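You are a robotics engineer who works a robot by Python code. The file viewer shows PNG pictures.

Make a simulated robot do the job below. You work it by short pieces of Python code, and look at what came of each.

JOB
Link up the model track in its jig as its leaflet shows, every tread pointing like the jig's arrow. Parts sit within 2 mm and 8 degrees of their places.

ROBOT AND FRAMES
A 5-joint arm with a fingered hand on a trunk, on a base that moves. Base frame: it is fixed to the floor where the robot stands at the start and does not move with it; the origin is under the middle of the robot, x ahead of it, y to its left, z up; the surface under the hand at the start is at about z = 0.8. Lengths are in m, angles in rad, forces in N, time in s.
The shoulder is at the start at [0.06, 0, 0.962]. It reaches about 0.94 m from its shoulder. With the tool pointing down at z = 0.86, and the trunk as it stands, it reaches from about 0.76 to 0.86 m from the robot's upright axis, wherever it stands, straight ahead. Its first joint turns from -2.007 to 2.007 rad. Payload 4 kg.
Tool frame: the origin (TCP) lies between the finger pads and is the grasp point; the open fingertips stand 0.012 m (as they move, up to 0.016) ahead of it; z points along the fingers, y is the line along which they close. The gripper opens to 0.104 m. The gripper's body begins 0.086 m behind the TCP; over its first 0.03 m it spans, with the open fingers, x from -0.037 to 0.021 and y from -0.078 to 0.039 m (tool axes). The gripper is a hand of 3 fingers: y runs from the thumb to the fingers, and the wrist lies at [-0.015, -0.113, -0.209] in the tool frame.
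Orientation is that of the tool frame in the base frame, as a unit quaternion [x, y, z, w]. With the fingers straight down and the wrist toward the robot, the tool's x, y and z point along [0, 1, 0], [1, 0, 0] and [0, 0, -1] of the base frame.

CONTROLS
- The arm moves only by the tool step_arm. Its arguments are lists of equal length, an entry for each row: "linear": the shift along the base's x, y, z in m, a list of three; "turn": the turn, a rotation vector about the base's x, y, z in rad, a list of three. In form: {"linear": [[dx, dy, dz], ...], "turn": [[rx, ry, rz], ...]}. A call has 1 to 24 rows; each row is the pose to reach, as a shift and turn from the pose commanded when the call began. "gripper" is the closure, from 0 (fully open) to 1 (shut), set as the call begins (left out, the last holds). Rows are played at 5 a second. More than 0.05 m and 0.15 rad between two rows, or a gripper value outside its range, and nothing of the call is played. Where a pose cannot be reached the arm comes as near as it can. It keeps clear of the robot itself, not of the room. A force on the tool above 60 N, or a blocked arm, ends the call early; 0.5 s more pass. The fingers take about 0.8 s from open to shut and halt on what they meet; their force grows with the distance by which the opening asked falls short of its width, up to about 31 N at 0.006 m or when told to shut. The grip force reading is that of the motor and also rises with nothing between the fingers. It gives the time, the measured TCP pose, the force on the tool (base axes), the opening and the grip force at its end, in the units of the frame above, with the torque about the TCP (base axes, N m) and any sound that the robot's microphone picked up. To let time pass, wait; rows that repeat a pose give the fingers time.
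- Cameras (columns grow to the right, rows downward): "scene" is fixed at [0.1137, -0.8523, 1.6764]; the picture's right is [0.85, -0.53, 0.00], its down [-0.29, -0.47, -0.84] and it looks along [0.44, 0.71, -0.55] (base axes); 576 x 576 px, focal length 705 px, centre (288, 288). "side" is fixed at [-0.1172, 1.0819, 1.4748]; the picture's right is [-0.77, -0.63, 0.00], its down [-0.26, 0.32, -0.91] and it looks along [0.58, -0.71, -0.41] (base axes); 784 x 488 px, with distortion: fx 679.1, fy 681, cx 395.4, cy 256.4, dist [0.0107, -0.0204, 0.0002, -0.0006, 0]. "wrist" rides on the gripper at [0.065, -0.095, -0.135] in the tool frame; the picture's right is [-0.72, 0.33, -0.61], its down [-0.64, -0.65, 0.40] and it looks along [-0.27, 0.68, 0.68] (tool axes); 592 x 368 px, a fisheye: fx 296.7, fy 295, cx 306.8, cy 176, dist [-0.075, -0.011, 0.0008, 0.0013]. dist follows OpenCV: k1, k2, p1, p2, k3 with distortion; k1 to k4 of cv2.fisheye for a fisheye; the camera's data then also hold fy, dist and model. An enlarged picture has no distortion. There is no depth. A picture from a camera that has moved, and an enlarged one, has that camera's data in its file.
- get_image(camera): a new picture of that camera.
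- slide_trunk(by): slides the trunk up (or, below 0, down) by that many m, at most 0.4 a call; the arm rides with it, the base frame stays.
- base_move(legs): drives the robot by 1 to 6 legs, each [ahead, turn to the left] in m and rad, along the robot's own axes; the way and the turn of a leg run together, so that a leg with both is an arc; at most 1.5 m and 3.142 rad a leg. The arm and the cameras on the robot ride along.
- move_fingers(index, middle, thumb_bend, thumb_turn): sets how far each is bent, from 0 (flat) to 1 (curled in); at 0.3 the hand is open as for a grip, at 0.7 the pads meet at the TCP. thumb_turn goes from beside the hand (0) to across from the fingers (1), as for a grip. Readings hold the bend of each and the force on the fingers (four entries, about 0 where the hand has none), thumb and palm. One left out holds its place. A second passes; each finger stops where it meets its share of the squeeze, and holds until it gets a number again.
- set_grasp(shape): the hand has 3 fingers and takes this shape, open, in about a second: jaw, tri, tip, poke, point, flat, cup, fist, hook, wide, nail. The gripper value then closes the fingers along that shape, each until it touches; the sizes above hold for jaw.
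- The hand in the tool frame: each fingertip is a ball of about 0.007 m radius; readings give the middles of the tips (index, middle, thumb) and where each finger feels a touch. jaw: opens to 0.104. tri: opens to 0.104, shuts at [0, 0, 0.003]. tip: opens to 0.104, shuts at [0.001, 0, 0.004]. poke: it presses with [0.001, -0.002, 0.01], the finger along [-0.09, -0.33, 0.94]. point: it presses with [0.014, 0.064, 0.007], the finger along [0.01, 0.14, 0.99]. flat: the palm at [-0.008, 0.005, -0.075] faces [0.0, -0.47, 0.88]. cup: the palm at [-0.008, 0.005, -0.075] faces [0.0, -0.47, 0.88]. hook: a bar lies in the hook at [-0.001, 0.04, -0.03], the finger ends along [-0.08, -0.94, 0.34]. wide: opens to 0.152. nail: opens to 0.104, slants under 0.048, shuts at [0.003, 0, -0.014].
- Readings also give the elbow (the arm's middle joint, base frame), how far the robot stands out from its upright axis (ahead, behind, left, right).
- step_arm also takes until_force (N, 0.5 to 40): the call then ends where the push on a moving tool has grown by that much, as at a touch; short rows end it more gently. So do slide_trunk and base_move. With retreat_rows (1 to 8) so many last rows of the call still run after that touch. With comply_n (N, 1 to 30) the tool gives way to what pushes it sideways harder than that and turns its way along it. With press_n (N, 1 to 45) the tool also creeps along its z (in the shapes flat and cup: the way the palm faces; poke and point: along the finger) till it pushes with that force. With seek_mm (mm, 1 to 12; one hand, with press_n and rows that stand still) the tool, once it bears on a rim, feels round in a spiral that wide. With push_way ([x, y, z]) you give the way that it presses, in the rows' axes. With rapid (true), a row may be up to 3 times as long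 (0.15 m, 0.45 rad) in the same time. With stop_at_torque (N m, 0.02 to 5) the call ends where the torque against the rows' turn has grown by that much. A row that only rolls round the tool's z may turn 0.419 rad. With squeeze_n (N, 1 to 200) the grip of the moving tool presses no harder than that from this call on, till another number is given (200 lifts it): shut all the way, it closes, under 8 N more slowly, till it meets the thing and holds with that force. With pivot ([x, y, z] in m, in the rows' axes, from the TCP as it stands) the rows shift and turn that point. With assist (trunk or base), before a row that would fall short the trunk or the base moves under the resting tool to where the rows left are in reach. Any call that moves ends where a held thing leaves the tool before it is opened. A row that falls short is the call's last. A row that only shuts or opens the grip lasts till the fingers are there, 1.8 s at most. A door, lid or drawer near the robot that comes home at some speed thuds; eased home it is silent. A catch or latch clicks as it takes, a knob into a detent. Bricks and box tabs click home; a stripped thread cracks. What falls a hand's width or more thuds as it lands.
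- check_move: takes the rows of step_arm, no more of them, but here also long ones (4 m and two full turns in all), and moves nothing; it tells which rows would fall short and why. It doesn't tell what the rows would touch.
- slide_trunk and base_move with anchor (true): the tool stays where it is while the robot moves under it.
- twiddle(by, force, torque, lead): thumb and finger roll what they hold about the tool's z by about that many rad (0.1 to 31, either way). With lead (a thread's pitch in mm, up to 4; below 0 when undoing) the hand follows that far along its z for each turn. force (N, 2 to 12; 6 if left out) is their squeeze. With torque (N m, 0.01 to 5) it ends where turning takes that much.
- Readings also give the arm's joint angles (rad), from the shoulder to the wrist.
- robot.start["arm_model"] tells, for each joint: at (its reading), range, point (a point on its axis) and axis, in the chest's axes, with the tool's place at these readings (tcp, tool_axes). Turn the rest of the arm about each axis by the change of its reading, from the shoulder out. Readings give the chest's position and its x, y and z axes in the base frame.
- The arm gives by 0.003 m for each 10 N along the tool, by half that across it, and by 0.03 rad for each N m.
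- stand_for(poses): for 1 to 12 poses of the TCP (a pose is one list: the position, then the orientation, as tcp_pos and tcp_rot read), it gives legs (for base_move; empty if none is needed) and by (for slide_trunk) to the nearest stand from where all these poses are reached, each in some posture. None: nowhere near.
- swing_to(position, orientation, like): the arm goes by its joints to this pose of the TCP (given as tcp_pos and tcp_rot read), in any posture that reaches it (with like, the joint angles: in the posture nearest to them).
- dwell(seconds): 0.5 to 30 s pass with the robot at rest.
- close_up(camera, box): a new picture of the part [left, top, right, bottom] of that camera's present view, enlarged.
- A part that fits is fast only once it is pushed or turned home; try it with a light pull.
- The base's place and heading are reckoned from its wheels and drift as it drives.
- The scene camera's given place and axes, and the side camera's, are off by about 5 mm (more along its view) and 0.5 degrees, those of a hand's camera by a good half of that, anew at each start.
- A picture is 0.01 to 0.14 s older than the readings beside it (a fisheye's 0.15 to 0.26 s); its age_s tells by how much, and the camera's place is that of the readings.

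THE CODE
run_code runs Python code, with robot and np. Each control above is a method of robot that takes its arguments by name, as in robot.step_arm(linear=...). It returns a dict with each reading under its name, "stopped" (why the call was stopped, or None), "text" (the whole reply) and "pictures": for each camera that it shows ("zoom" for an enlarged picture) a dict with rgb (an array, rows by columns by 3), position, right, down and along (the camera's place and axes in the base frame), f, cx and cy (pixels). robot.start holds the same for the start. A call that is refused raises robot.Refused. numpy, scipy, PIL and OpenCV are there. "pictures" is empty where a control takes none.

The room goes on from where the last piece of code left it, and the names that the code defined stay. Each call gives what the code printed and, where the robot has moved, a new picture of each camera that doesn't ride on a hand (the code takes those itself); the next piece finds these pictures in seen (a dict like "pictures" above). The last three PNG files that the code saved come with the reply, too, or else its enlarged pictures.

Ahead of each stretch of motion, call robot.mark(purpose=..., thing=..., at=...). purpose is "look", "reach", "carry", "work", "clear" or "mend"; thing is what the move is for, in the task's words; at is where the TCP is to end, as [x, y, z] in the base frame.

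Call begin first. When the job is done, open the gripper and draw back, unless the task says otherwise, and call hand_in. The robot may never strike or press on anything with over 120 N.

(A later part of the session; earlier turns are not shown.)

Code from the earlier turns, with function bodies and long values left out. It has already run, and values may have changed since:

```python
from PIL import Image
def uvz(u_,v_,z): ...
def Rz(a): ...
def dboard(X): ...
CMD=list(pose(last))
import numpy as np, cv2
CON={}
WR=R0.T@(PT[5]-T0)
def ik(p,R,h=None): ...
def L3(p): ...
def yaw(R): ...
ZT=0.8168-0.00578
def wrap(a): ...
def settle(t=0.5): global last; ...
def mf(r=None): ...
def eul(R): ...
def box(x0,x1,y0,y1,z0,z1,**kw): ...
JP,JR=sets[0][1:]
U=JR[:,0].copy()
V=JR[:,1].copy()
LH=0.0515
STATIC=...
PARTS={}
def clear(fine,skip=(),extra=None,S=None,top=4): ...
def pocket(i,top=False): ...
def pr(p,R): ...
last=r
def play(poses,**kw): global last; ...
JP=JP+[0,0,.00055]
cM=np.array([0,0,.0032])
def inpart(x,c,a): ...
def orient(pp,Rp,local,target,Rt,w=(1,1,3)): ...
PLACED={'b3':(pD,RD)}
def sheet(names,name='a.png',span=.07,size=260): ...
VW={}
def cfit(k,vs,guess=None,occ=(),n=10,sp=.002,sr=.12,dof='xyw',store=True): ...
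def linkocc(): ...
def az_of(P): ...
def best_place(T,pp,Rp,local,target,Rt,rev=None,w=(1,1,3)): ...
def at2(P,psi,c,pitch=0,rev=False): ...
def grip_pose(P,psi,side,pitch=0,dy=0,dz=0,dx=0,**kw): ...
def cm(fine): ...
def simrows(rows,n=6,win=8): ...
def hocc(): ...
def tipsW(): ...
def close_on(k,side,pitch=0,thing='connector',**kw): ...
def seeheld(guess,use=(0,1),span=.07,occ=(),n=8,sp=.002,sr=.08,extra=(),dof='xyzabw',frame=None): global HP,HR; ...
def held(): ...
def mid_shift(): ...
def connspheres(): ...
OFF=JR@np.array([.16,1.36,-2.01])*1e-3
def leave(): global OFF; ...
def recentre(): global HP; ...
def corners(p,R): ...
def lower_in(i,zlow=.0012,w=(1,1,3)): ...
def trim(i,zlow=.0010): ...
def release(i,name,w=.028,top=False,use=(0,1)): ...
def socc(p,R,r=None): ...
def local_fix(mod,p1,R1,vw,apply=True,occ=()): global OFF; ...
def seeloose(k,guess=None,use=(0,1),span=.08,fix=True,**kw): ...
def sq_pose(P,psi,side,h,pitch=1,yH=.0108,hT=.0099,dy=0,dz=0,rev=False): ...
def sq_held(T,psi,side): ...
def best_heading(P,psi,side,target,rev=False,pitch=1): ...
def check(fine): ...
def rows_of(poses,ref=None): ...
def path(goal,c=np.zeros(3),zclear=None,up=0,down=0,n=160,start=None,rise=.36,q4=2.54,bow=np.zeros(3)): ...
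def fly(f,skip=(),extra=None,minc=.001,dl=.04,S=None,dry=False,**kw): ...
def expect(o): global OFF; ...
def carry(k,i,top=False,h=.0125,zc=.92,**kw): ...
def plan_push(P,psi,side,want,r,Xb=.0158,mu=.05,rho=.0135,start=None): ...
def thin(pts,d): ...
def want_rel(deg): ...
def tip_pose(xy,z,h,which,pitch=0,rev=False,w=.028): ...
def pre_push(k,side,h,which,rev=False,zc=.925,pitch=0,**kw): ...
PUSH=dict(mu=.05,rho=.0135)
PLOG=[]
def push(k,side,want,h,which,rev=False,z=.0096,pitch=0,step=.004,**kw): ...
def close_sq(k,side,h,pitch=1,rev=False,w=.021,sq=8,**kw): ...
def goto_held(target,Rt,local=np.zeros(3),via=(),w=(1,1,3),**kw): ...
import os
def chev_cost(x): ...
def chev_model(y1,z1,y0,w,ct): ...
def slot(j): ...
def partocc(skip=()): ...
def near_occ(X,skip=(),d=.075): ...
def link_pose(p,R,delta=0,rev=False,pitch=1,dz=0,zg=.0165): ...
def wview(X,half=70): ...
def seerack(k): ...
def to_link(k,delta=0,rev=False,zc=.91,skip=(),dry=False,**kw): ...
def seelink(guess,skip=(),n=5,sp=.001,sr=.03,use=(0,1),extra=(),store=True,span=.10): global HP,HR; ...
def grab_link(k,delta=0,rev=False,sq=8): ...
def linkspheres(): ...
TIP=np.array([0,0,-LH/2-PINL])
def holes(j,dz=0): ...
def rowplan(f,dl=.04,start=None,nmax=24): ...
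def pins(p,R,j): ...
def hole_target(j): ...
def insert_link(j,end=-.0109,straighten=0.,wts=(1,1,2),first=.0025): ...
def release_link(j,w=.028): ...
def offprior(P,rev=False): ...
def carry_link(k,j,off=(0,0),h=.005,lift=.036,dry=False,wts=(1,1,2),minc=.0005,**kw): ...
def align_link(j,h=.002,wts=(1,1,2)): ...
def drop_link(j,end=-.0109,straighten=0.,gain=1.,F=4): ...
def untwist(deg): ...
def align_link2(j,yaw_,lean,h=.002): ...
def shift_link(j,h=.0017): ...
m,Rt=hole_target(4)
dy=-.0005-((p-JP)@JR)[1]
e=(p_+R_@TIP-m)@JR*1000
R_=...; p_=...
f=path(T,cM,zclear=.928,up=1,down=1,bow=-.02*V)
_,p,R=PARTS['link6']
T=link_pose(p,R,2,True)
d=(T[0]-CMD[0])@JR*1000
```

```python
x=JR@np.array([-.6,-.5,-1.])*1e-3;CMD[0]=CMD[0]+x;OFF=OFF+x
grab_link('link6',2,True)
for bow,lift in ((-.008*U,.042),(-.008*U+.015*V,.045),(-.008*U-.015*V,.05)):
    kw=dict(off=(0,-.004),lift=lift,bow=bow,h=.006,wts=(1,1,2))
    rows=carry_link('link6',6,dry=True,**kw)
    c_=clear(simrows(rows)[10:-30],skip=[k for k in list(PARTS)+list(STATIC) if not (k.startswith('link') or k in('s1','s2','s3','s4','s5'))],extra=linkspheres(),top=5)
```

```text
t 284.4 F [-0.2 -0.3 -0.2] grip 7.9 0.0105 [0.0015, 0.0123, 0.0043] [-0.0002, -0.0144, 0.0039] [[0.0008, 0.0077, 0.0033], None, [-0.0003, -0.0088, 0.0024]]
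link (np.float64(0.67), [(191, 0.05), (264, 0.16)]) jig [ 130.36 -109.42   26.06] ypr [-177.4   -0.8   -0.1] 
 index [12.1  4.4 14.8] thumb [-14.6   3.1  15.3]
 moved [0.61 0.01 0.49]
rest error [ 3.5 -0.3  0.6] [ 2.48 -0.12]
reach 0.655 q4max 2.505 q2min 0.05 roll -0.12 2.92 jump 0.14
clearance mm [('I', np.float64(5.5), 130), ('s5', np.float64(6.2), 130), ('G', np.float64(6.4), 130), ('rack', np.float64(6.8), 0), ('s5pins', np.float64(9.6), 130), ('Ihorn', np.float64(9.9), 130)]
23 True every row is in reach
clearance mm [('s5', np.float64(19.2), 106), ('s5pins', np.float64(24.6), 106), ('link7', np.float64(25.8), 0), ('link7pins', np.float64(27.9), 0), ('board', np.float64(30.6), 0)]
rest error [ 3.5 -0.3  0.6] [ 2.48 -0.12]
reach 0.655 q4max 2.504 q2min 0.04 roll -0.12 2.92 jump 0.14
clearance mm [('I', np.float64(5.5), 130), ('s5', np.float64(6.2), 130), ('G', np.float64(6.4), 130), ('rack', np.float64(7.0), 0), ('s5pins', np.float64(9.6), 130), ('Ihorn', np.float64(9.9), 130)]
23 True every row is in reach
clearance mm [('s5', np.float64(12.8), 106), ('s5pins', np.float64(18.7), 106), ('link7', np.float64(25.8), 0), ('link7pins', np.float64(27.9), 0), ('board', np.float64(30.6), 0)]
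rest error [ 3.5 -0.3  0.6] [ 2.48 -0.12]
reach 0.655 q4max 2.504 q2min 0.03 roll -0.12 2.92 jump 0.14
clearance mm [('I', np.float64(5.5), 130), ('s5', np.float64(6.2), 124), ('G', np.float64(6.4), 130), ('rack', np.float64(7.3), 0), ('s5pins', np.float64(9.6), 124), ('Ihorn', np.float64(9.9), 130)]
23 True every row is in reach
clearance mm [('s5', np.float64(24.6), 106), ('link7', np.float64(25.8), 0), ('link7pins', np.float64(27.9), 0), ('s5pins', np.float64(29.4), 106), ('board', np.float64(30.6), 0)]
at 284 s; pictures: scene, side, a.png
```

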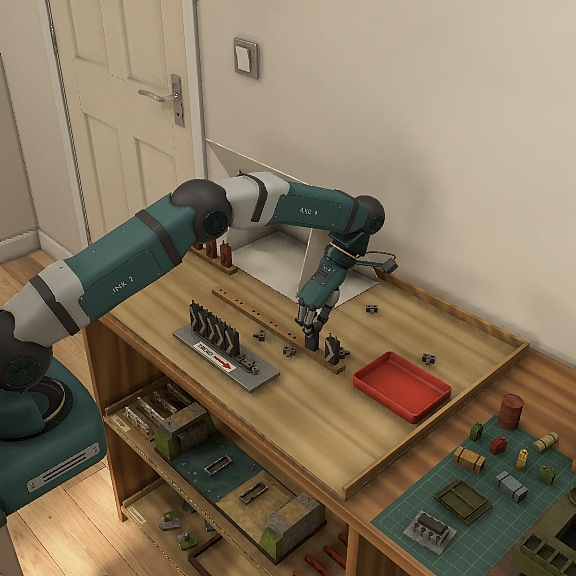

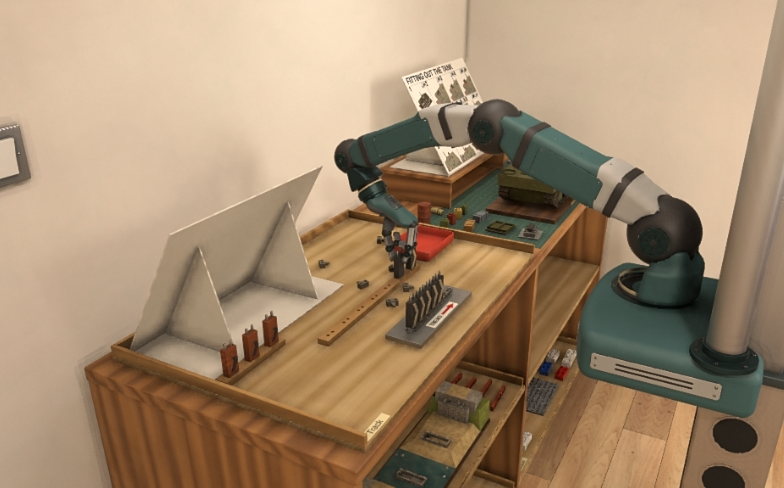

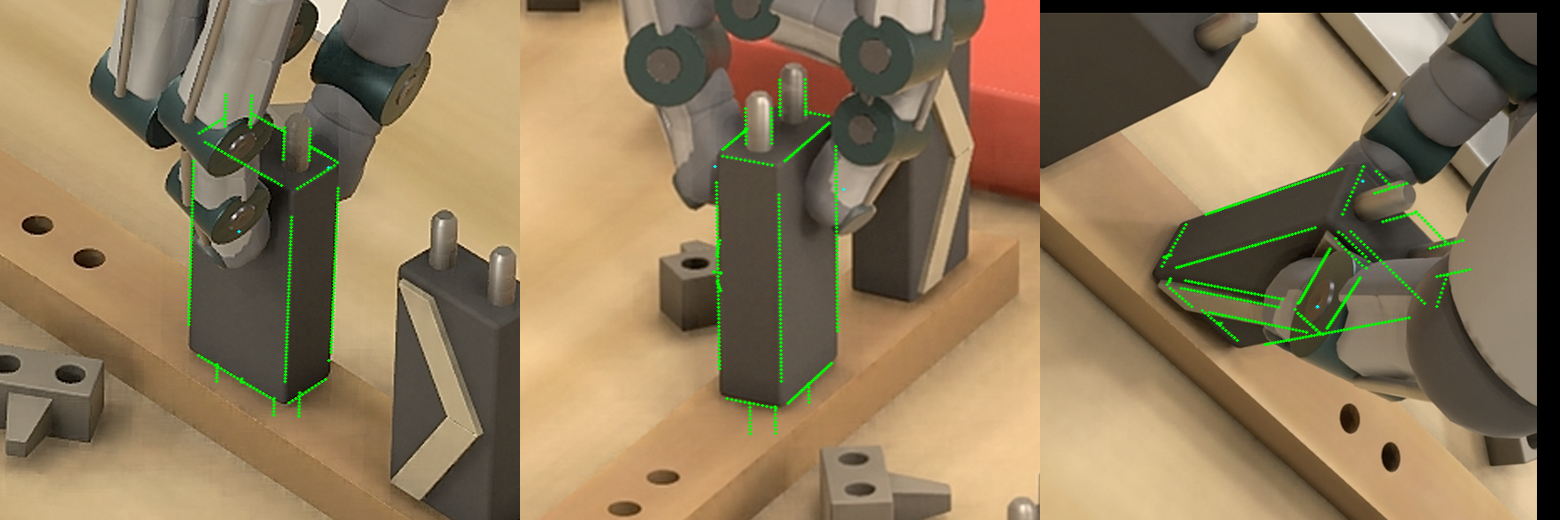

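```python
carry_link('link6',6,off=(0,-.003),lift=.042,bow=-.008*U-.006*V,h=.006)
p_,R_=seelink(held(),n=10,sp=.0015,sr=.05);_=pins(p_,R_,6)
y_=eul(JR.T@R_)
if abs(y_[0])<2.2 and abs(y_[1])<2.5: e=shift_link(6,h=.0025)
else: e=align_link(6,h=.003)
```

```text
rest error [ 3.6 -0.3  0.6] [ 2.48 -0.12]
reach 0.655 q4max 2.505 q2min 0.05 roll -0.12 2.92 jump 0.14
clearance mm [('s5', np.float64(5.2), 130), ('I', np.float64(5.4), 130), ('G', np.float64(6.4), 130), ('rack', np.float64(6.8), 0), ('s5pins', np.float64(8.7), 130), ('Ihorn', np.float64(9.9), 130)]
23 True every row is in reach
t 290.0 F [0.1 0.1 0.1] 7.7 [0.0015, 0.0123, 0.0043] [0.0005, -0.0131, 0.0033]
link (np.float64(0.59), [(393, 0.08), (357, 0.16)]) jig [ -0.87 -58.67  53.62] ypr [-0.8  1.4  4.4] 
 index [12.3  2.6 16.1] thumb [-13.2   1.4  16.4]
pin tips off (left, right) [[-1.62, -0.1, 5.76], [-1.85, -0.05, 4.61]]
link (np.float64(0.6), [(395, 0.08), (322, 0.16)]) jig [  1.39 -59.23  51.48] ypr [-0.5  1.4  4.3] 
 index [11.9  3.  15.5] thumb [-13.5   1.9  15.8]
tips off [ 0.29 -0.6   3.04] [0.0015, 0.0123, 0.0043] [0.0005, -0.0131, 0.0033]
at 291 s; pictures: scene, side, a.png
```

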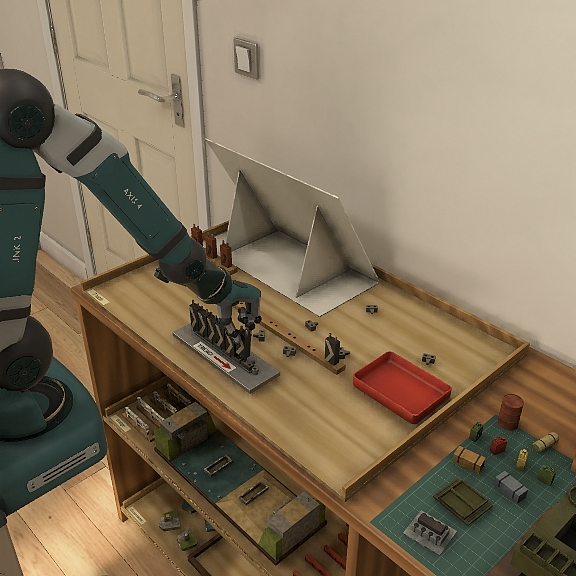

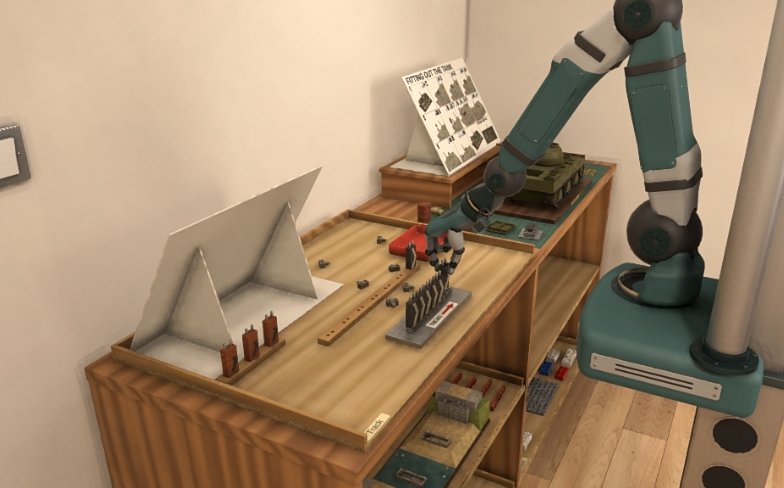

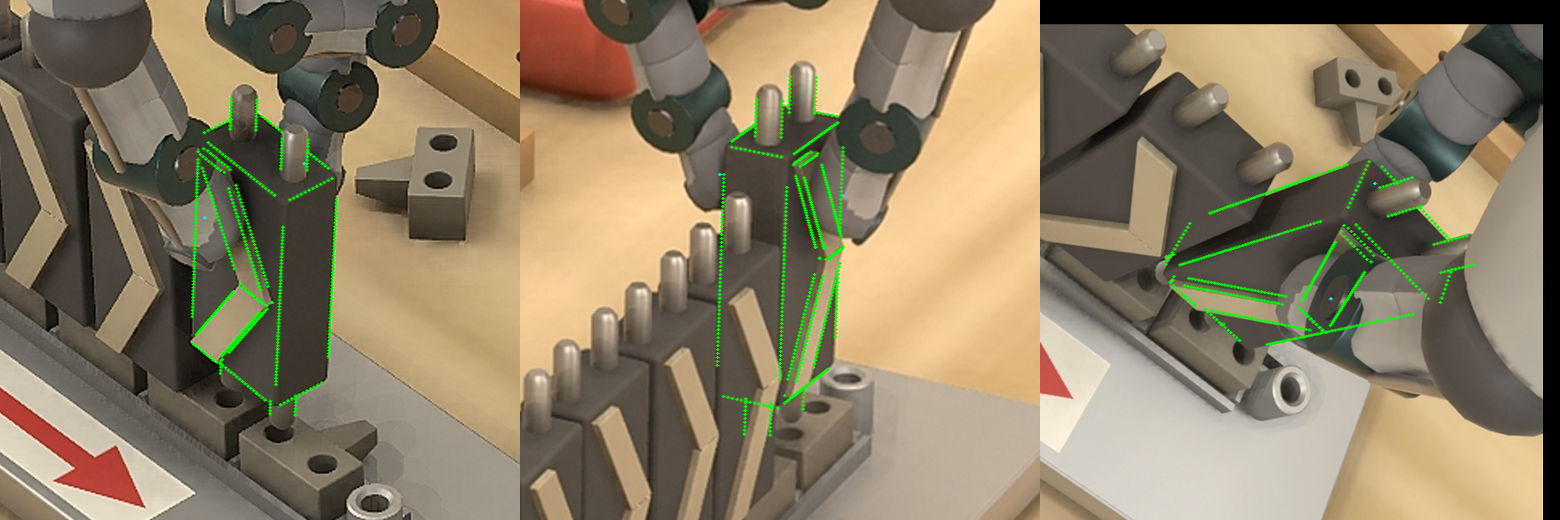

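```python
p_,R_=drop_link(6,straighten=.8)
if (p_-slot(6))[2]<.0015 and abs(eul(JR.T@R_)[0])<3: release_link(6)
```

```text
t 293.0 F [-0.   0.   1.1] 8.4 [0.0015, 0.0123, 0.0043] [0.0005, -0.0131, 0.0033]
link (np.float64(0.61), [(367, 0.08), (254, 0.17)]) jig [  0.57 -55.96  37.71] ypr [-0.2  0.9  0.6] 
 index [11.5  2.5 15.4] thumb [-13.9   1.5  15.8]
off [ 0.57 -0.2   0.46] tips [ -0.22   0.25 -10.83]
F [-0.2  0.3  0.4]
link (np.float64(0.64), [(457, 0.07), (333, 0.13)]) jig [  0.44 -56.    37.55] ypr [-1.   0.  -0.1] 
 index [20.1  1.4 15.9] thumb [-22.9   0.9  16.8]
off [ 0.44 -0.24  0.3 ]
at 295 s; pictures: scene, side, a.png
```

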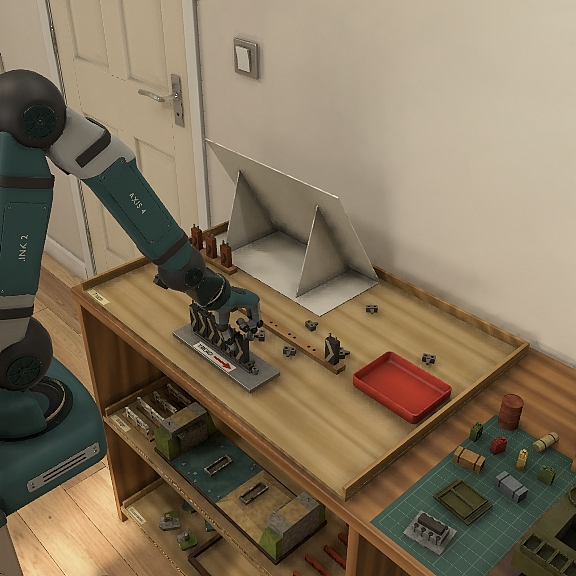

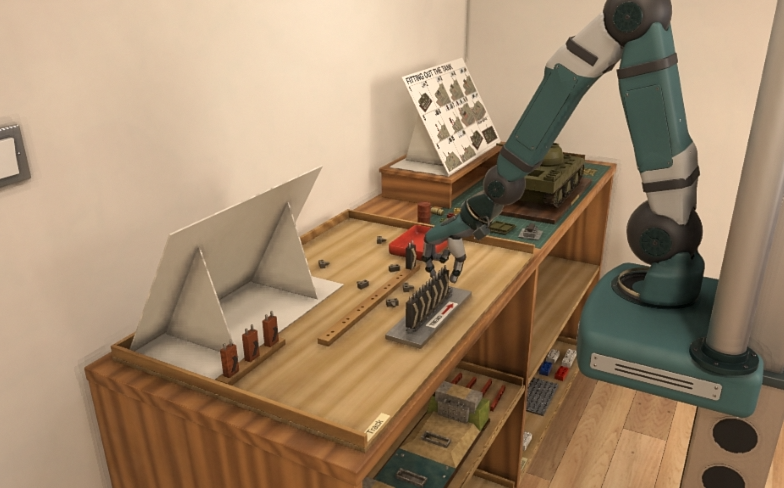

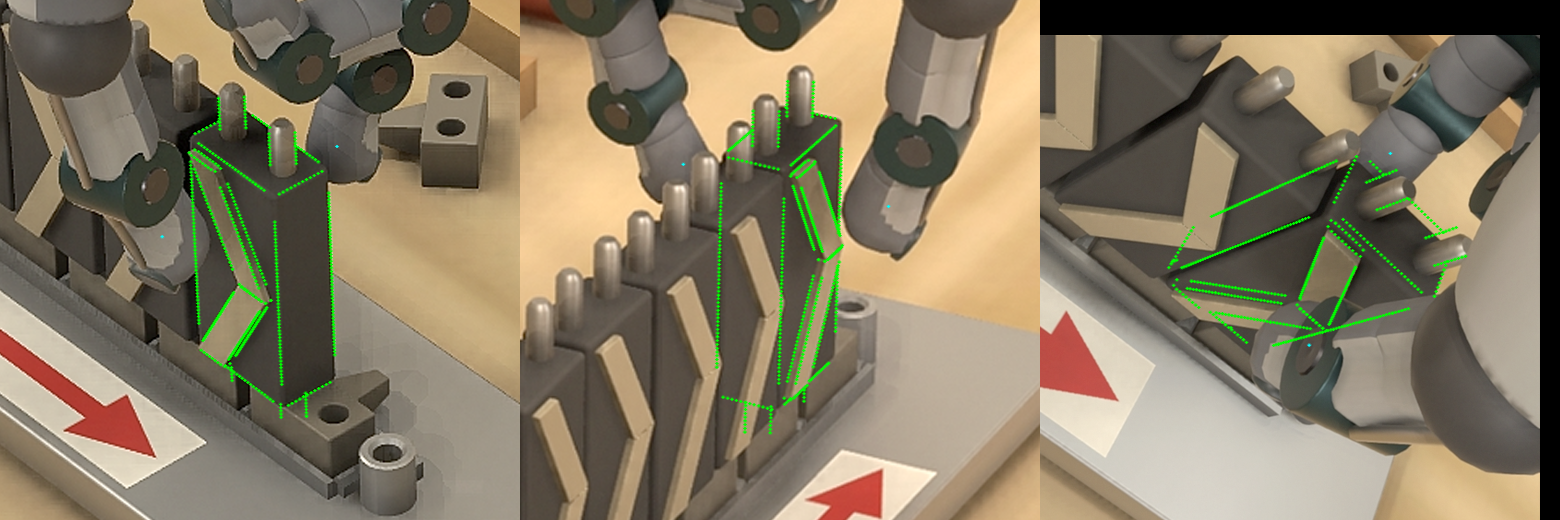

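```python
to_link('link7',zc=.918)
_,p,R=PARTS['link7'];T=link_pose(p,R);d=(T[0]-CMD[0])@JR*1000;print('to go',d.round(1))
assert abs(d[:2]).max()<3.5
grab_link('link7');assert last['grasp_force']>6 and last['grip_width']>.008
carry_link('link7',7,off=(0,-.002),h=.006,bow=-.004*V)
p_,R_=seelink(held(),n=10,sp=.0015,sr=.05);_=pins(p_,R_,7)
y_=eul(JR.T@R_)
if abs(y_[0])<2.5 and abs(y_[1])<2.5: e=shift_link(7,h=.0025)
else: e=align_link(7,h=.003)
```

```text
reach 0.427 q4max 2.513 q2min 0.04 roll -0.31 -0.11 jump 0.01
clearance mm [('link7', np.float64(4.7), 50), ('s6', np.float64(5.3), 6), ('s6pins', np.float64(7.0), 0), ('link7pins', np.float64(9.0), 46), ('s5', np.float64(11.0), 0)]
8 rows  every row is in reach
t 297.5 F [ 0.2 -0.   0.2] err [ 1.8  0.5 -1.5]
link7 (np.float64(0.6), [(482, 0.1), (431, 0.1)]) moved [-0.08 -0.03  0.15] [-0.2  0.   0.1]
 wrist (np.float64(0.63), [(312, 0.13)]) lateral [ 0.78  1.2  -0.25] depth -2.31
 tip 2 off [-0.62  1.01 -0.65] ([24, 25], 0.08)
 tip 0 off [ 0.91  0.35 -1.23] ([18, 33], 0.06)
 hand off [ 0.64  0.99 -0.5 ]
 index [20.   3.9 18.4] thumb [-23.    4.1  19. ]
to go [-0.7 -1.  -2.3]
t 300.2 F [-0.2  0.   0.4] grip 7.8 0.0141 [-0.0003, 0.0131, 0.0036] [-0.0003, -0.0136, 0.0019] [[-0.0003, 0.0081, 0.0047], None, [0.0005, -0.0077, 0.0023]]
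link (np.float64(0.62), [(388, 0.09), (337, 0.12)]) jig [ 128.8  -164.15   25.73] ypr [-0.1 -0.4  0.3] 
 index [13.   2.4 16.2] thumb [-13.7   2.7  17.6]
 moved [-0.95  0.04  0.07]
rest error [ 4.  -0.6  0.7] [ 2.46 -0.21]
reach 0.424 q4max 2.508 q2min 0.07 roll -0.31 -0.21 jump 0.0
clearance mm [('s6', np.float64(4.5), 40), ('rack', np.float64(5.3), 0), ('postR', np.float64(5.6), 40), ('I', np.float64(6.4), 40), ('s6pins', np.float64(8.0), 40), ('Ihorn', np.float64(11.8), 40)]
8 False every row is in reach
t 302.7 F [ 0.2 -0.  -0.5] 8.1 [-0.0003, 0.0131, 0.0036] [-0.0003, -0.0136, 0.0019]
link (np.float64(0.6), [(423, 0.09), (365, 0.15)]) jig [  0.81 -88.92  52.74] ypr [1.8 1.2 3.9] 
 index [11.4  3.  18.3] thumb [-15.4   3.8  18.8]
pin tips off (left, right) [[-0.26, -2.79, 4.79], [0.19, -2.75, 3.76]]
link (np.float64(0.61), [(423, 0.09), (309, 0.14)]) jig [  0.43 -86.9   51.05] ypr [1.8 1.2 4.1] 
 index [11.9  3.8 18.2] thumb [-14.8   4.6  18.7]
tips off [-0.56 -0.66  2.6 ] [-0.0003, 0.0131, 0.0036] [-0.0003, -0.0136, 0.0019]
at 304 s; pictures: scene, side, a.png
```

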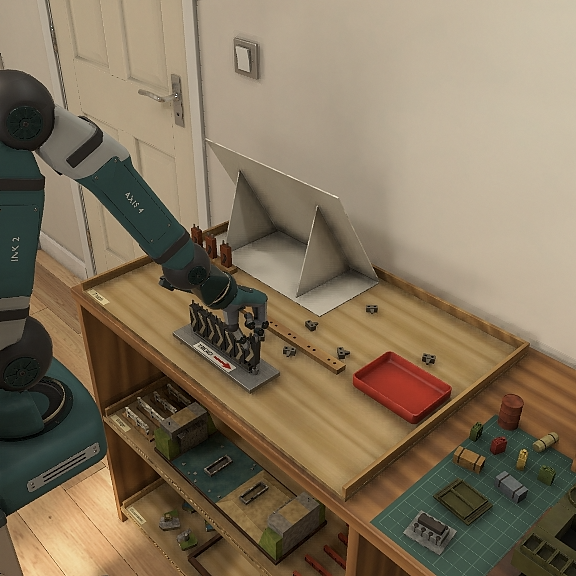

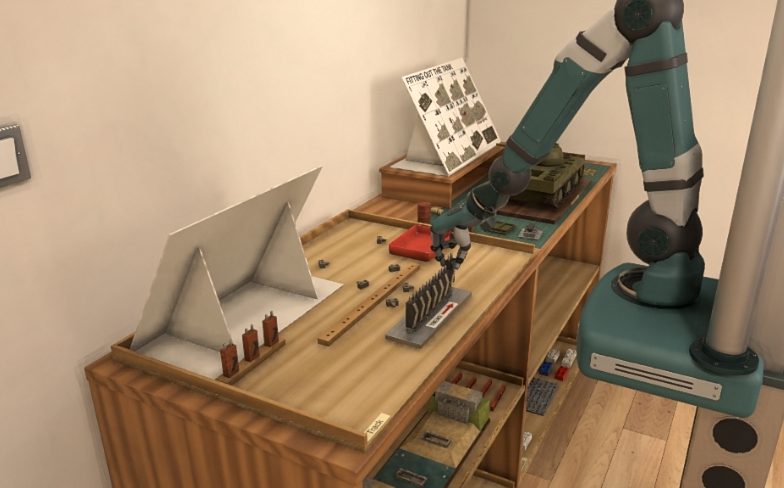

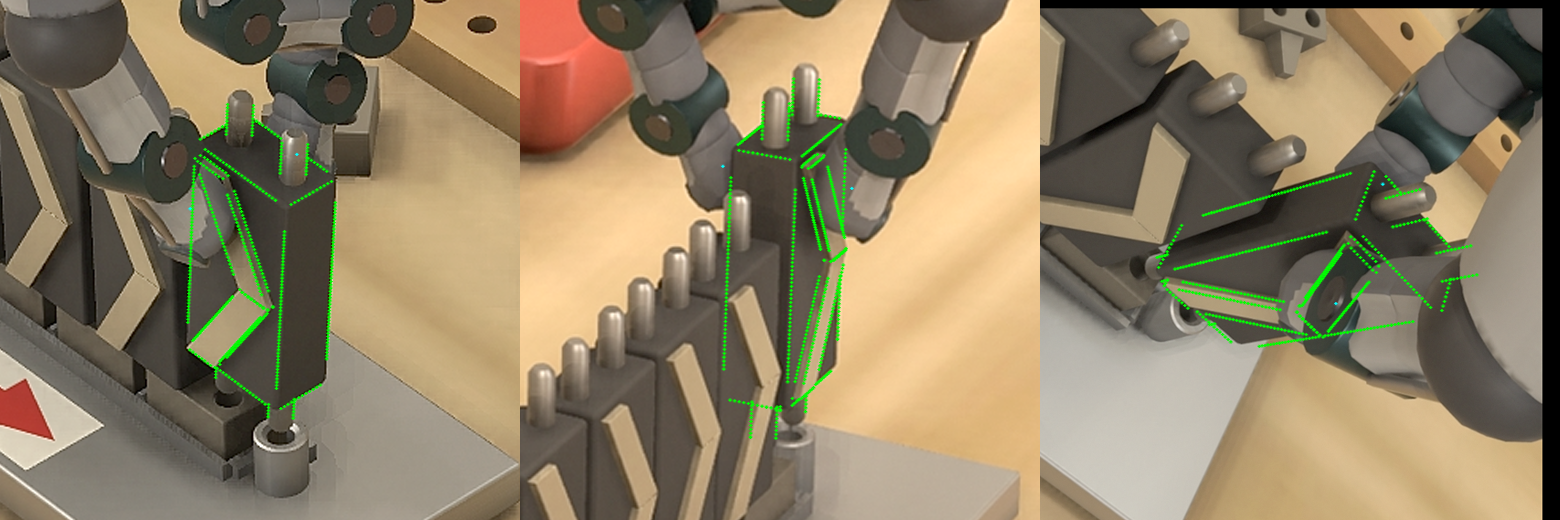

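```python
p_,R_=drop_link(7,straighten=.8)
if (p_-slot(7))[2]<.0015 and abs(eul(JR.T@R_)[0])<3.5:
    release_link(7);Image.open('a.png').save('b.png')
    RACK=dict(p=uvz(.7223,0,.8167),R=JR,s=box(-.0133,.0133,-.193,.193,-.006,.006))
    sheet(sorted(CON))
    for k in sorted(CON): _=cfit(k,VW[k],occ=hocc()+linkocc()+[RACK],n=12 if k=='F' else 4,sp=.002 if k=='F' else .0005,sr=.15 if k=='F' else .03)
    sheet(sorted(CON));os.remove('/tmp/t.png')
```

```text
t 306.7 F [ 0.2 -0.1  0.5] 7.6 [0.0008, 0.0129, 0.0033] [-0.0003, -0.0136, 0.0019]
link (np.float64(0.59), [(412, 0.09), (303, 0.13)]) jig [  0.23 -83.7   37.75] ypr [2.3 0.3 0.6] 
 index [11.9  4.2 18.1] thumb [-14.7   4.   19. ]
off [ 0.23 -0.06  0.5 ] tips [ -0.09   0.35 -10.8 ]
F [ 0.3 -0.1  0.1]
link (np.float64(0.6), [(473, 0.08), (349, 0.13)]) jig [  0.29 -83.52  37.58] ypr [2.3 0.  0. ] 
 index [20.2  2.9 17.6] thumb [-21.1   4.4  18.6]
off [0.29 0.12 0.33]
B (np.float64(0.78), [(51, 0.11), (327, 0.04)]) u,v,z 0.6839 -0.0034 0.8168 horn-U 133.8 rel 130.9 moved [-0.1  0.   0.1]
C (np.float64(0.75), [(321, 0.06), (293, 0.1)]) u,v,z 0.6907 -0.0772 0.8168 horn-U -147.2 rel -141.6 moved [0. 0. 0.]
E (np.float64(0.82), [(310, 0.04), (275, 0.07)]) u,v,z 0.7587 -0.1504 0.8168 horn-U -37.6 rel -25.4 moved [-0.  0.  0.]
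F (np.float64(0.84), [(304, 0.04), (274, 0.07)]) u,v,z 0.7786 -0.0463 0.8168 horn-U -13.9 rel -12.1 moved [ 2.6 -4.9  0. ]
H (np.float64(0.7), [(349, 0.09), (304, 0.11)]) u,v,z 0.9163 -0.0918 0.8168 horn-U -134.4 rel -129.4 moved [-0. -0.  0.]
K (np.float64(0.74), [(354, 0.08), (278, 0.09)]) u,v,z 0.8699 -0.2775 0.8168 horn-U -153.5 rel -133.2 moved [-0. -0.  0.]
at 309 s; pictures: scene, side, b.png, a.png
```

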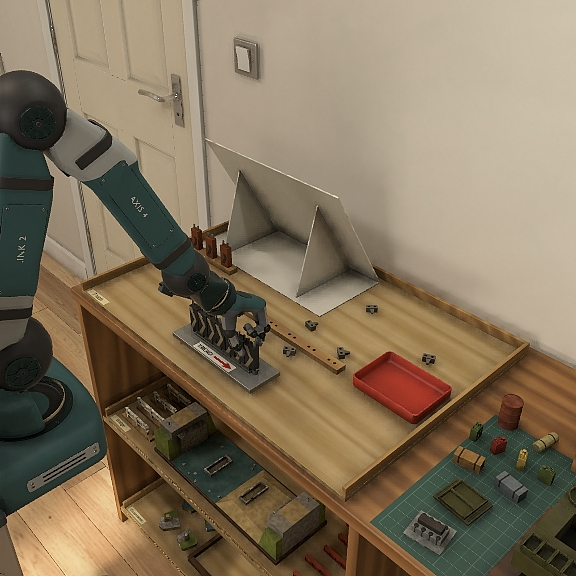

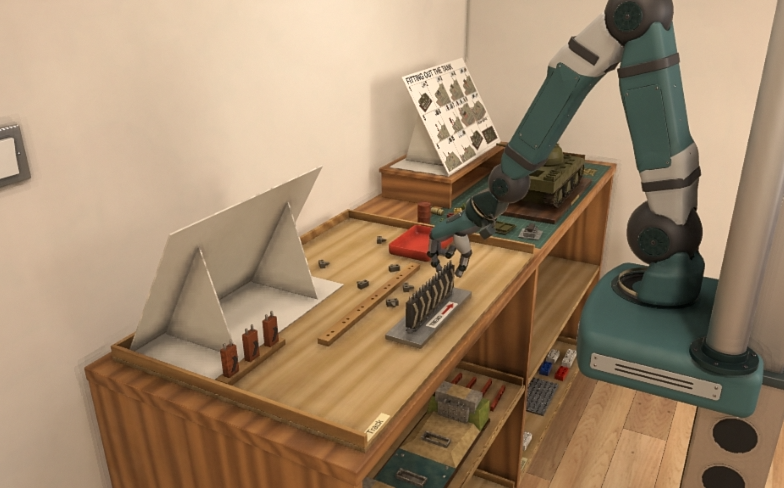

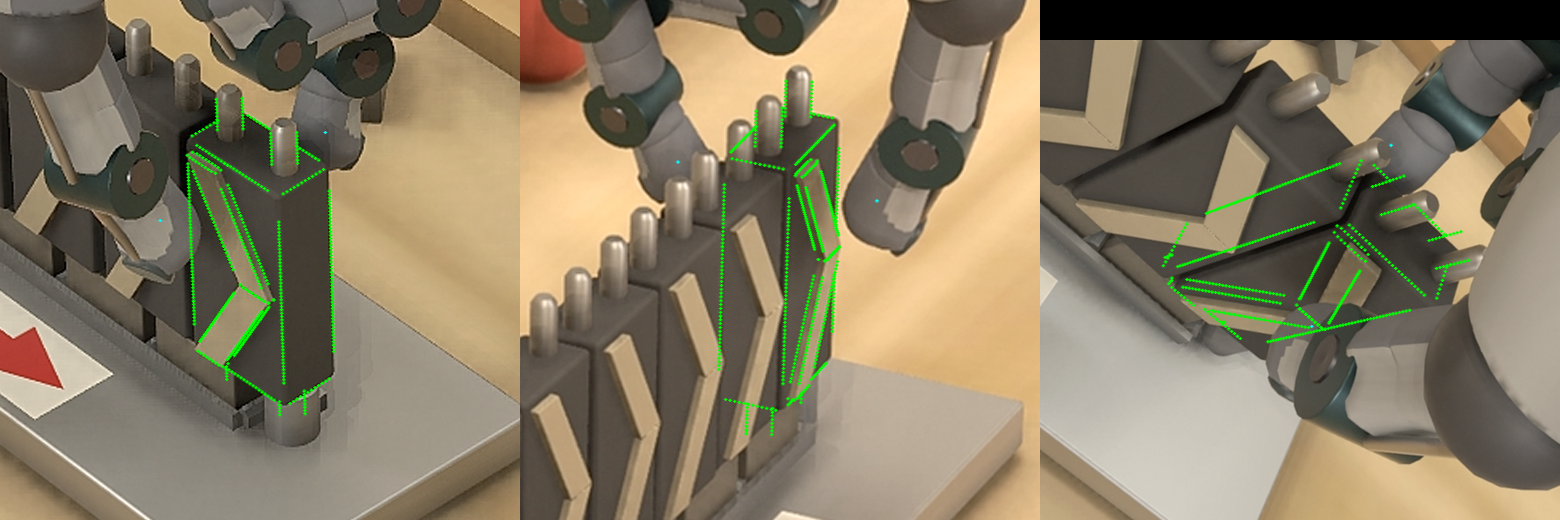

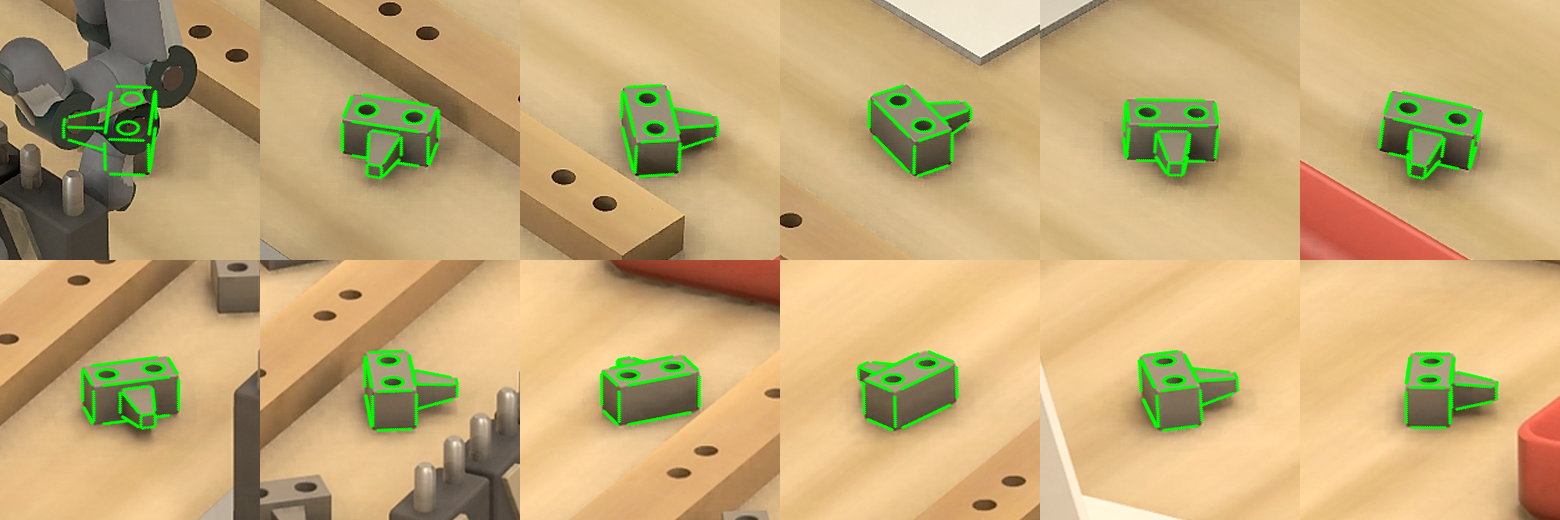

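```python
def topseat(i):
    (pa,Ra),(pb,Rb)=PLACED['s%d'%i],PLACED['s%d'%(i+1)];a=pa+Ra@[0,-.00753,LH/2+.008];b=pb+Rb@[0,.00753,LH/2+.008];d=(a-b)@JR
    m=(a+b)/2-[0,0,.008];return m,np.degrees(-np.arctan2(d[0],d[1])),d[1]
def need_rel(P,side,delta,i,toh,rev=False):
    o=[]
    for a in np.arange(-30,20.1,1):
        psi=az_of(P)+np.radians(a)+np.pi*(toh or rev);h=psi+np.radians(delta)+np.pi*toh;T=sq_pose(P,psi,side,h,rev=rev)
        G,e,x=best_place(T,P,Rz(psi),np.zeros(3),pocket(i,True),JR);o.append((abs(e[0])+2*abs(e[2]),a,e,x,pr(*T)[1]))
    s,a,e,x,rl=min(o,key=lambda t:t[0]);print('needs rel',a,'rest',e,x,'pick roll',round(rl,2));return a+180*(toh or rev)
for i in range(1,7): m,y_,d=topseat(i);print(i,((m-JP)@JR*1000).round(2),round(y_,1),round(d*1000,2))
P,psi=CON['K'];aK=need_rel(P,1,5,2,True);pts,P2,psi2=plan_push(P,psi,1,want_rel(aK),.0078,Xb=.0166,**PUSH);print(PUSH,np.degrees(psi2-psi),round(P2@U,3),round(P2@V,3))
aK=need_rel(P2,1,5,2,True);hK=psi2+np.pi+np.radians(5)
f=pre_push('K',1,hK,2,zc=.915);fly(f,dry=True)
```

```text
1 [-0.06 69.2  63.28] -1.7 13.33
2 [ 0.66 41.19 63.23] 3.7 12.58
3 [ 0.31 13.74 63.27] -4.5 12.21
4 [ -0.05 -14.12  63.29] 1.5 13.39
5 [  0.22 -42.15  63.3 ] 3.3 12.57
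6 [  0.17 -69.75  63.32] -1.5 12.52
needs rel -18.0 rest [ 0.3  0.1 -0. ] [ 3.82 -2.92] pick roll 0.23
{'mu': 0, 'rho': 0.017} -63.42325878448125 0.877 -0.256
needs rel -18.0 rest [ 0.3  0.1 -0. ] [ 3.82 -2.92] pick roll 0.23
reach 0.624 q4max 2.522 q2min 0.05 roll -0.19 0.17 jump 0.02
clearance mm [('K', np.float64(4.0), 86), ('s7pins', np.float64(4.2), 12), ('s7', np.float64(4.9), 4), ('Khorn', np.float64(5.6), 86), ('s6', np.float64(7.8), 4)]
13 rows  every row is in reach
at 309 s; pictures: scene, side
```

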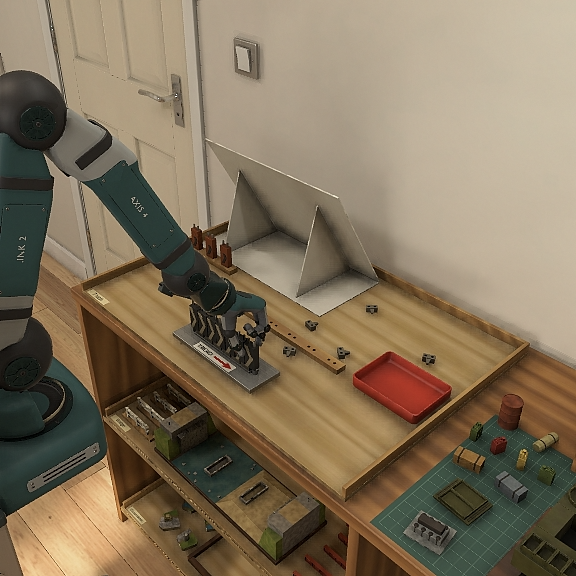

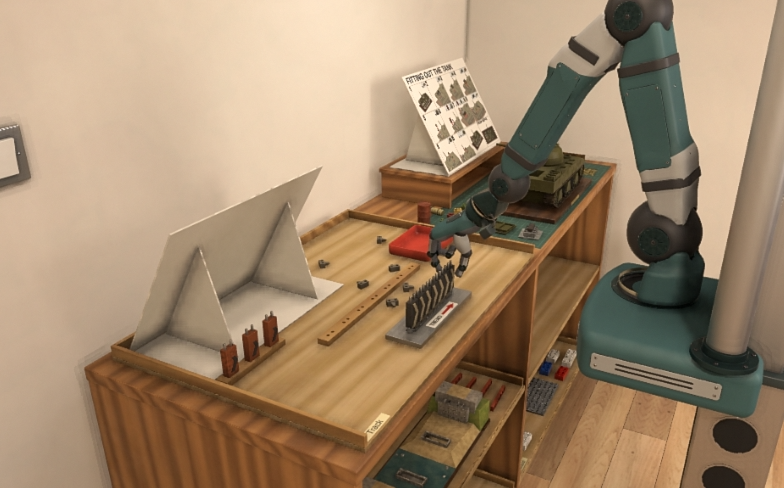

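```python
def pre_push(k,side,h,which,rev=False,zc=.925,pitch=0,w=.028,**kw):
    P,psi=CON[k];e=.001*(which==2);X=P+Rz(psi)@[.0175+e,side*(.0145+e),0];T,c=tip_pose(X,ZT+.0135,h,which,pitch,rev,w);expect(offprior(P,rev))
    robot.mark(purpose='reach',thing='connector',at=L3(T[0]));return path(T,cM,zclear=zc,up=1,down=1,**kw)
hK=psi2+np.pi+np.radians(4)
f=pre_push('K',1,hK,2,zc=.922,pitch=1);fly(f)
_=seeloose('K',n=4,sp=.001,sr=.05)
```

```text
reach 0.62 q4max 2.522 q2min 0.04 roll -0.19 0.19 jump 0.02
clearance mm [('s7', np.float64(4.9), 6), ('K', np.float64(5.3), 92), ('Khorn', np.float64(6.5), 92), ('s7pins', np.float64(7.6), 12), ('s6', np.float64(7.8), 6)]
14 rows  every row is in reach
t 312.9 F [ 0.1 -0.2 -0. ] err [ 0.9 -0.5 -3.4]
K (np.float64(0.69), [(163, 0.09), (276, 0.11)]) u,v,z 0.87 -0.2774 0.8168 horn-U -153.3 rel -133.1 moved [0.  0.1 0. ]
 wrist (np.float64(0.68), [(281, 0.11)]) lateral [-0.67  1.26 -0.71] depth -2.68
 tip 2 off [-3.13  1.67 -0.88] ([23, 20], 0.06)
 tip 0 off [-0.11  0.67 -1.24] ([21, 41], 0.12)
 hand off [-0.96  1.27 -0.67]
 index [-2.9 50.4  6.7] thumb [18.  14.8  7.8]
at 313 s; pictures: scene, side, a.png
```

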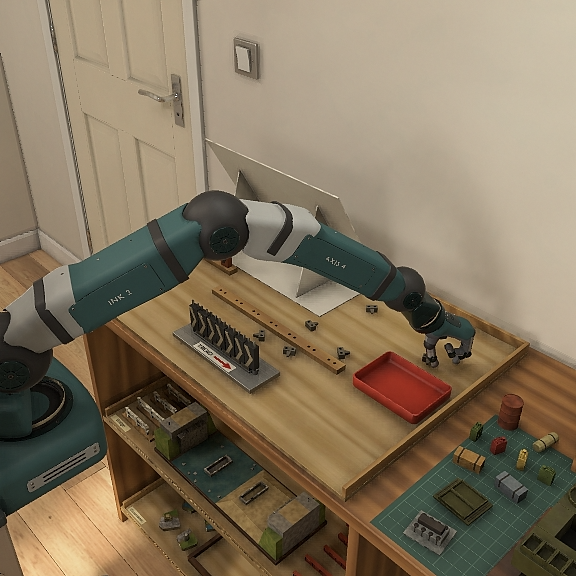

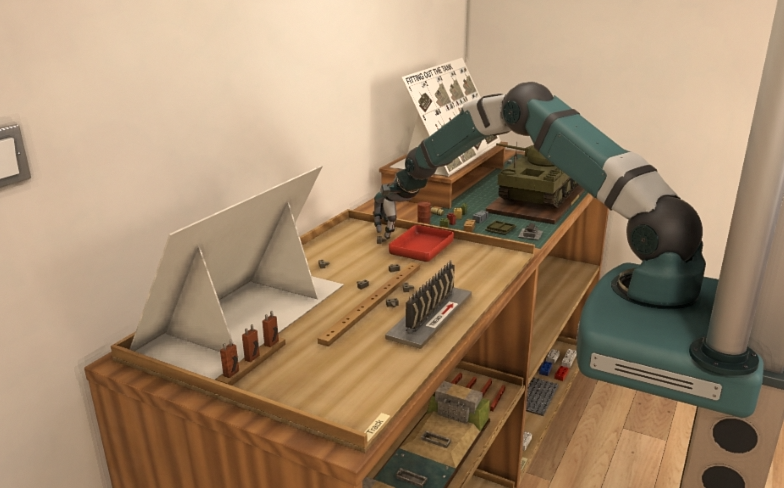

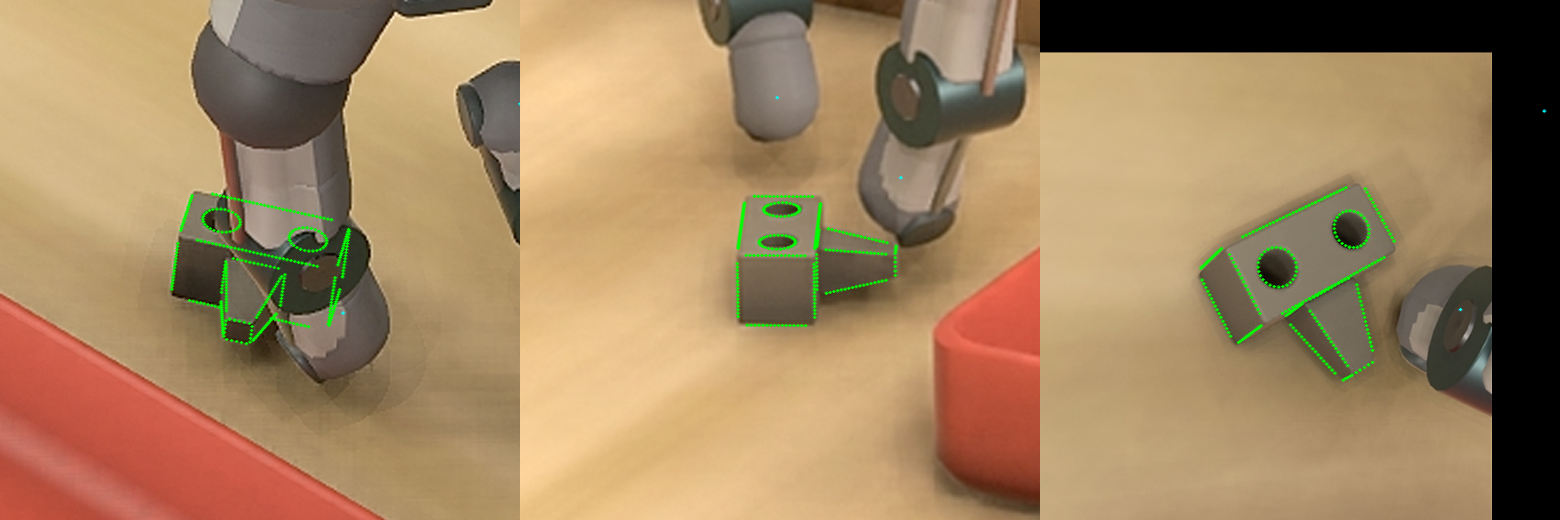

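```python
push('K',1,want_rel(aK+12),hK,2,z=.0100,pitch=1)
```

```text
clearance mm [('tray', np.float64(18.0), 48), ('rimR', np.float64(45.3), 0), ('Ehorn', np.float64(108.7), 68), ('rack', np.float64(114.2), 68)]
F [-0.1  0.2  0. ] planned turn -52.0
K (np.float64(0.77), [(123, 0.05), (289, 0.1)]) u,v,z 0.8724 -0.2586 0.8168 horn-U 154.7 rel 173.5 moved [-1.3 19.   0. ]
 wrist (np.float64(0.65), [(250, 0.11)]) lateral [2.24 0.33 0.73] depth -2.85
 tip 2 off [-1.51 -0.22  1.8 ] ([19, 25], 0.15)
 tip 0 off [1.15 0.22 0.53] ([33, 38], 0.09)
 hand off [1.26 0.59 1.54]
 index [-26.8  14.5   4.6] thumb [14.1  9.2  5.8]
turned -52.0
at 316 s; pictures: scene, side, a.png
```

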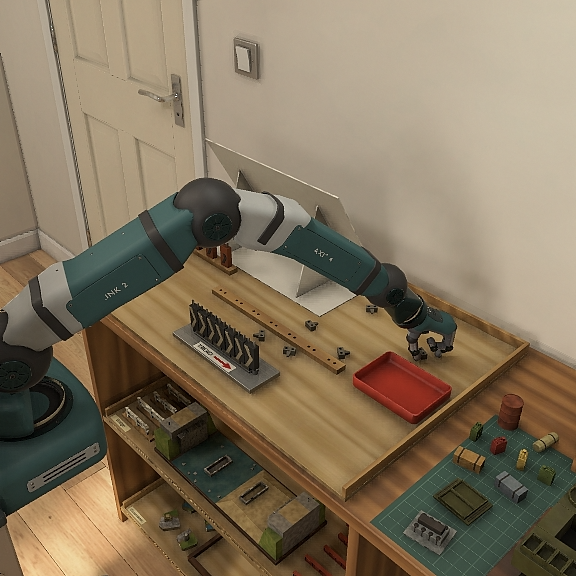

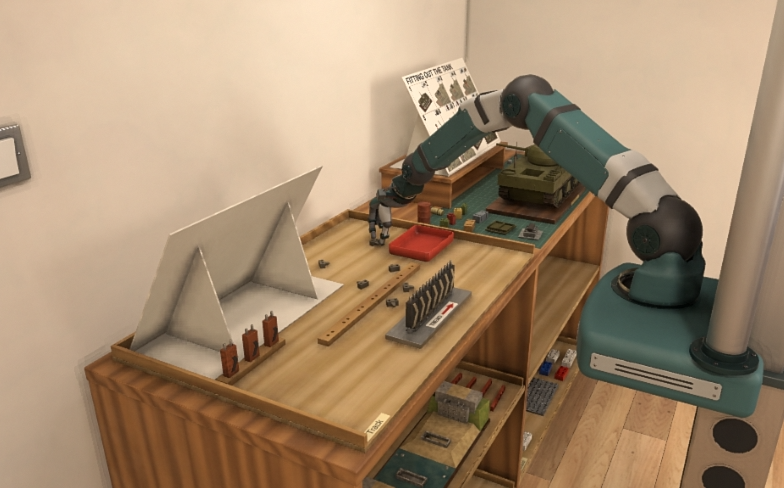

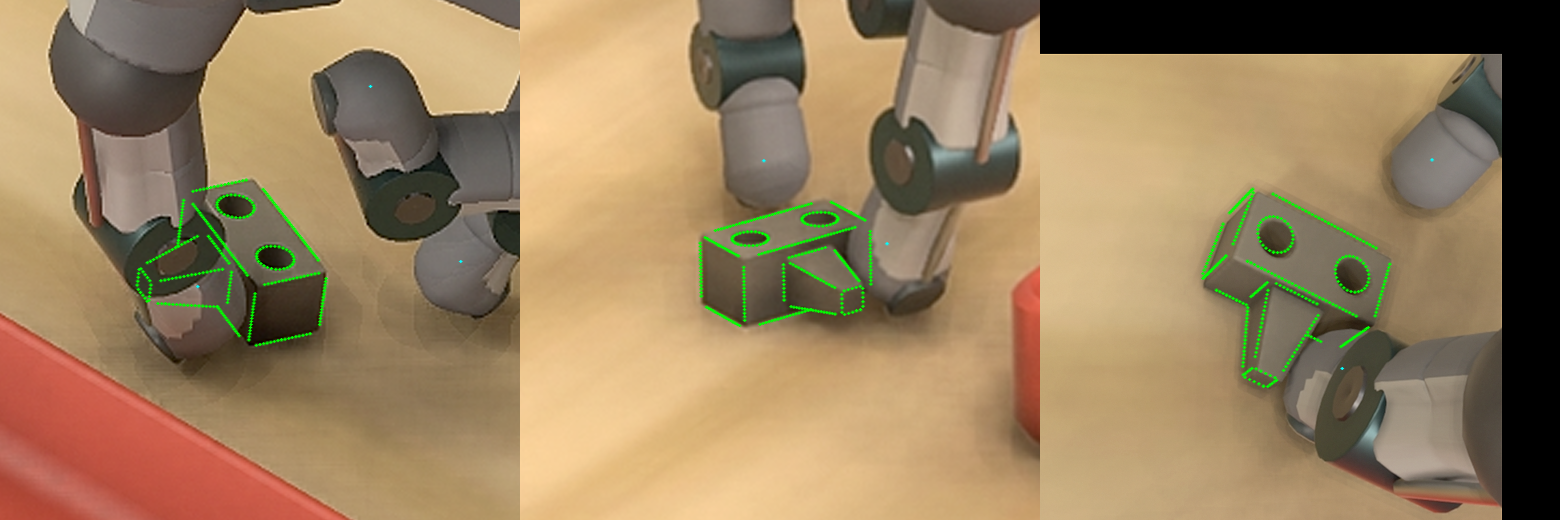

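```python
def push(k,side,want,h,which,rev=False,z=.0096,pitch=0,step=.004,touch=False,**kw):
    P,psi=CON[k];r=.007 if which==0 else .0078;c=np.array(last['fingertips'][which]);t0=CMD[0]+CMD[1]@c
    pts,P2,psi2=plan_push(P,psi,side,want,r,Xb=.0158+(r-.007),**PUSH)
    if touch: pts=[x+t0[:2]-pts[1] for x in pts[2:]]
    pp=list(thin([t0[:2]]+pts,step));rows=[at2(np.r_[x,ZT+z+(.001 if j==0 and t0[2]>ZT+z+.002 else 0)],h,c,pitch,rev) for j,x in enumerate(pp)]
    c_=clear(simrows(rows),skip=[k]);assert c_>.001;robot.mark(purpose='work',thing='connector',at=L3(rows[-1][0]))
    play(rows);settle();print('F',mf().round(1),'planned turn',np.degrees(psi2-psi).round(1),last['fingertips'][0],last['fingertips'][2])
    p1,R1=seeloose(k,guess=(P2,psi2),n=14,sp=.0015,sr=.15,**kw);PLOG.append((P,psi,[t0[:2]]+pp,r,p1,yaw(R1),tipsW()[which]));print('turned',np.degrees(wrap(yaw(R1)-psi)).round(1))
push('K',1,want_rel(aK),hK,2,z=.0106,pitch=1,touch=True)
```

```text
clearance mm [('tray', np.float64(21.0), 0), ('rimR', np.float64(79.3), 0), ('Ehorn', np.float64(106.0), 20), ('E', np.float64(114.1), 20)]
F [-0.4 -0.5  1.3] planned turn -11.4 [0.0002, 0.0212, 0.0042] [-0.0005, -0.0219, 0.0036]
K (np.float64(0.79), [(168, 0.05), (265, 0.09)]) u,v,z 0.875 -0.2545 0.8168 horn-U 143.7 rel 162.1 moved [1.7 4.4 0. ]
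 wrist (np.float64(0.63), [(294, 0.09)]) lateral [-2.05 -1.2  -0.18] depth -1.31
 tip 2 off [-1.01  0.62  0.84] ([22, 14], 0.17)
 tip 0 off [-0.78  0.03 -0.38] ([30, 40], 0.1)
 hand off [-1.86 -0.56  0.33]
 index [-26.5   8.1   4. ] thumb [16.4 11.5  3.7]
turned -11.0
at 317 s; pictures: scene, side, a.png
```

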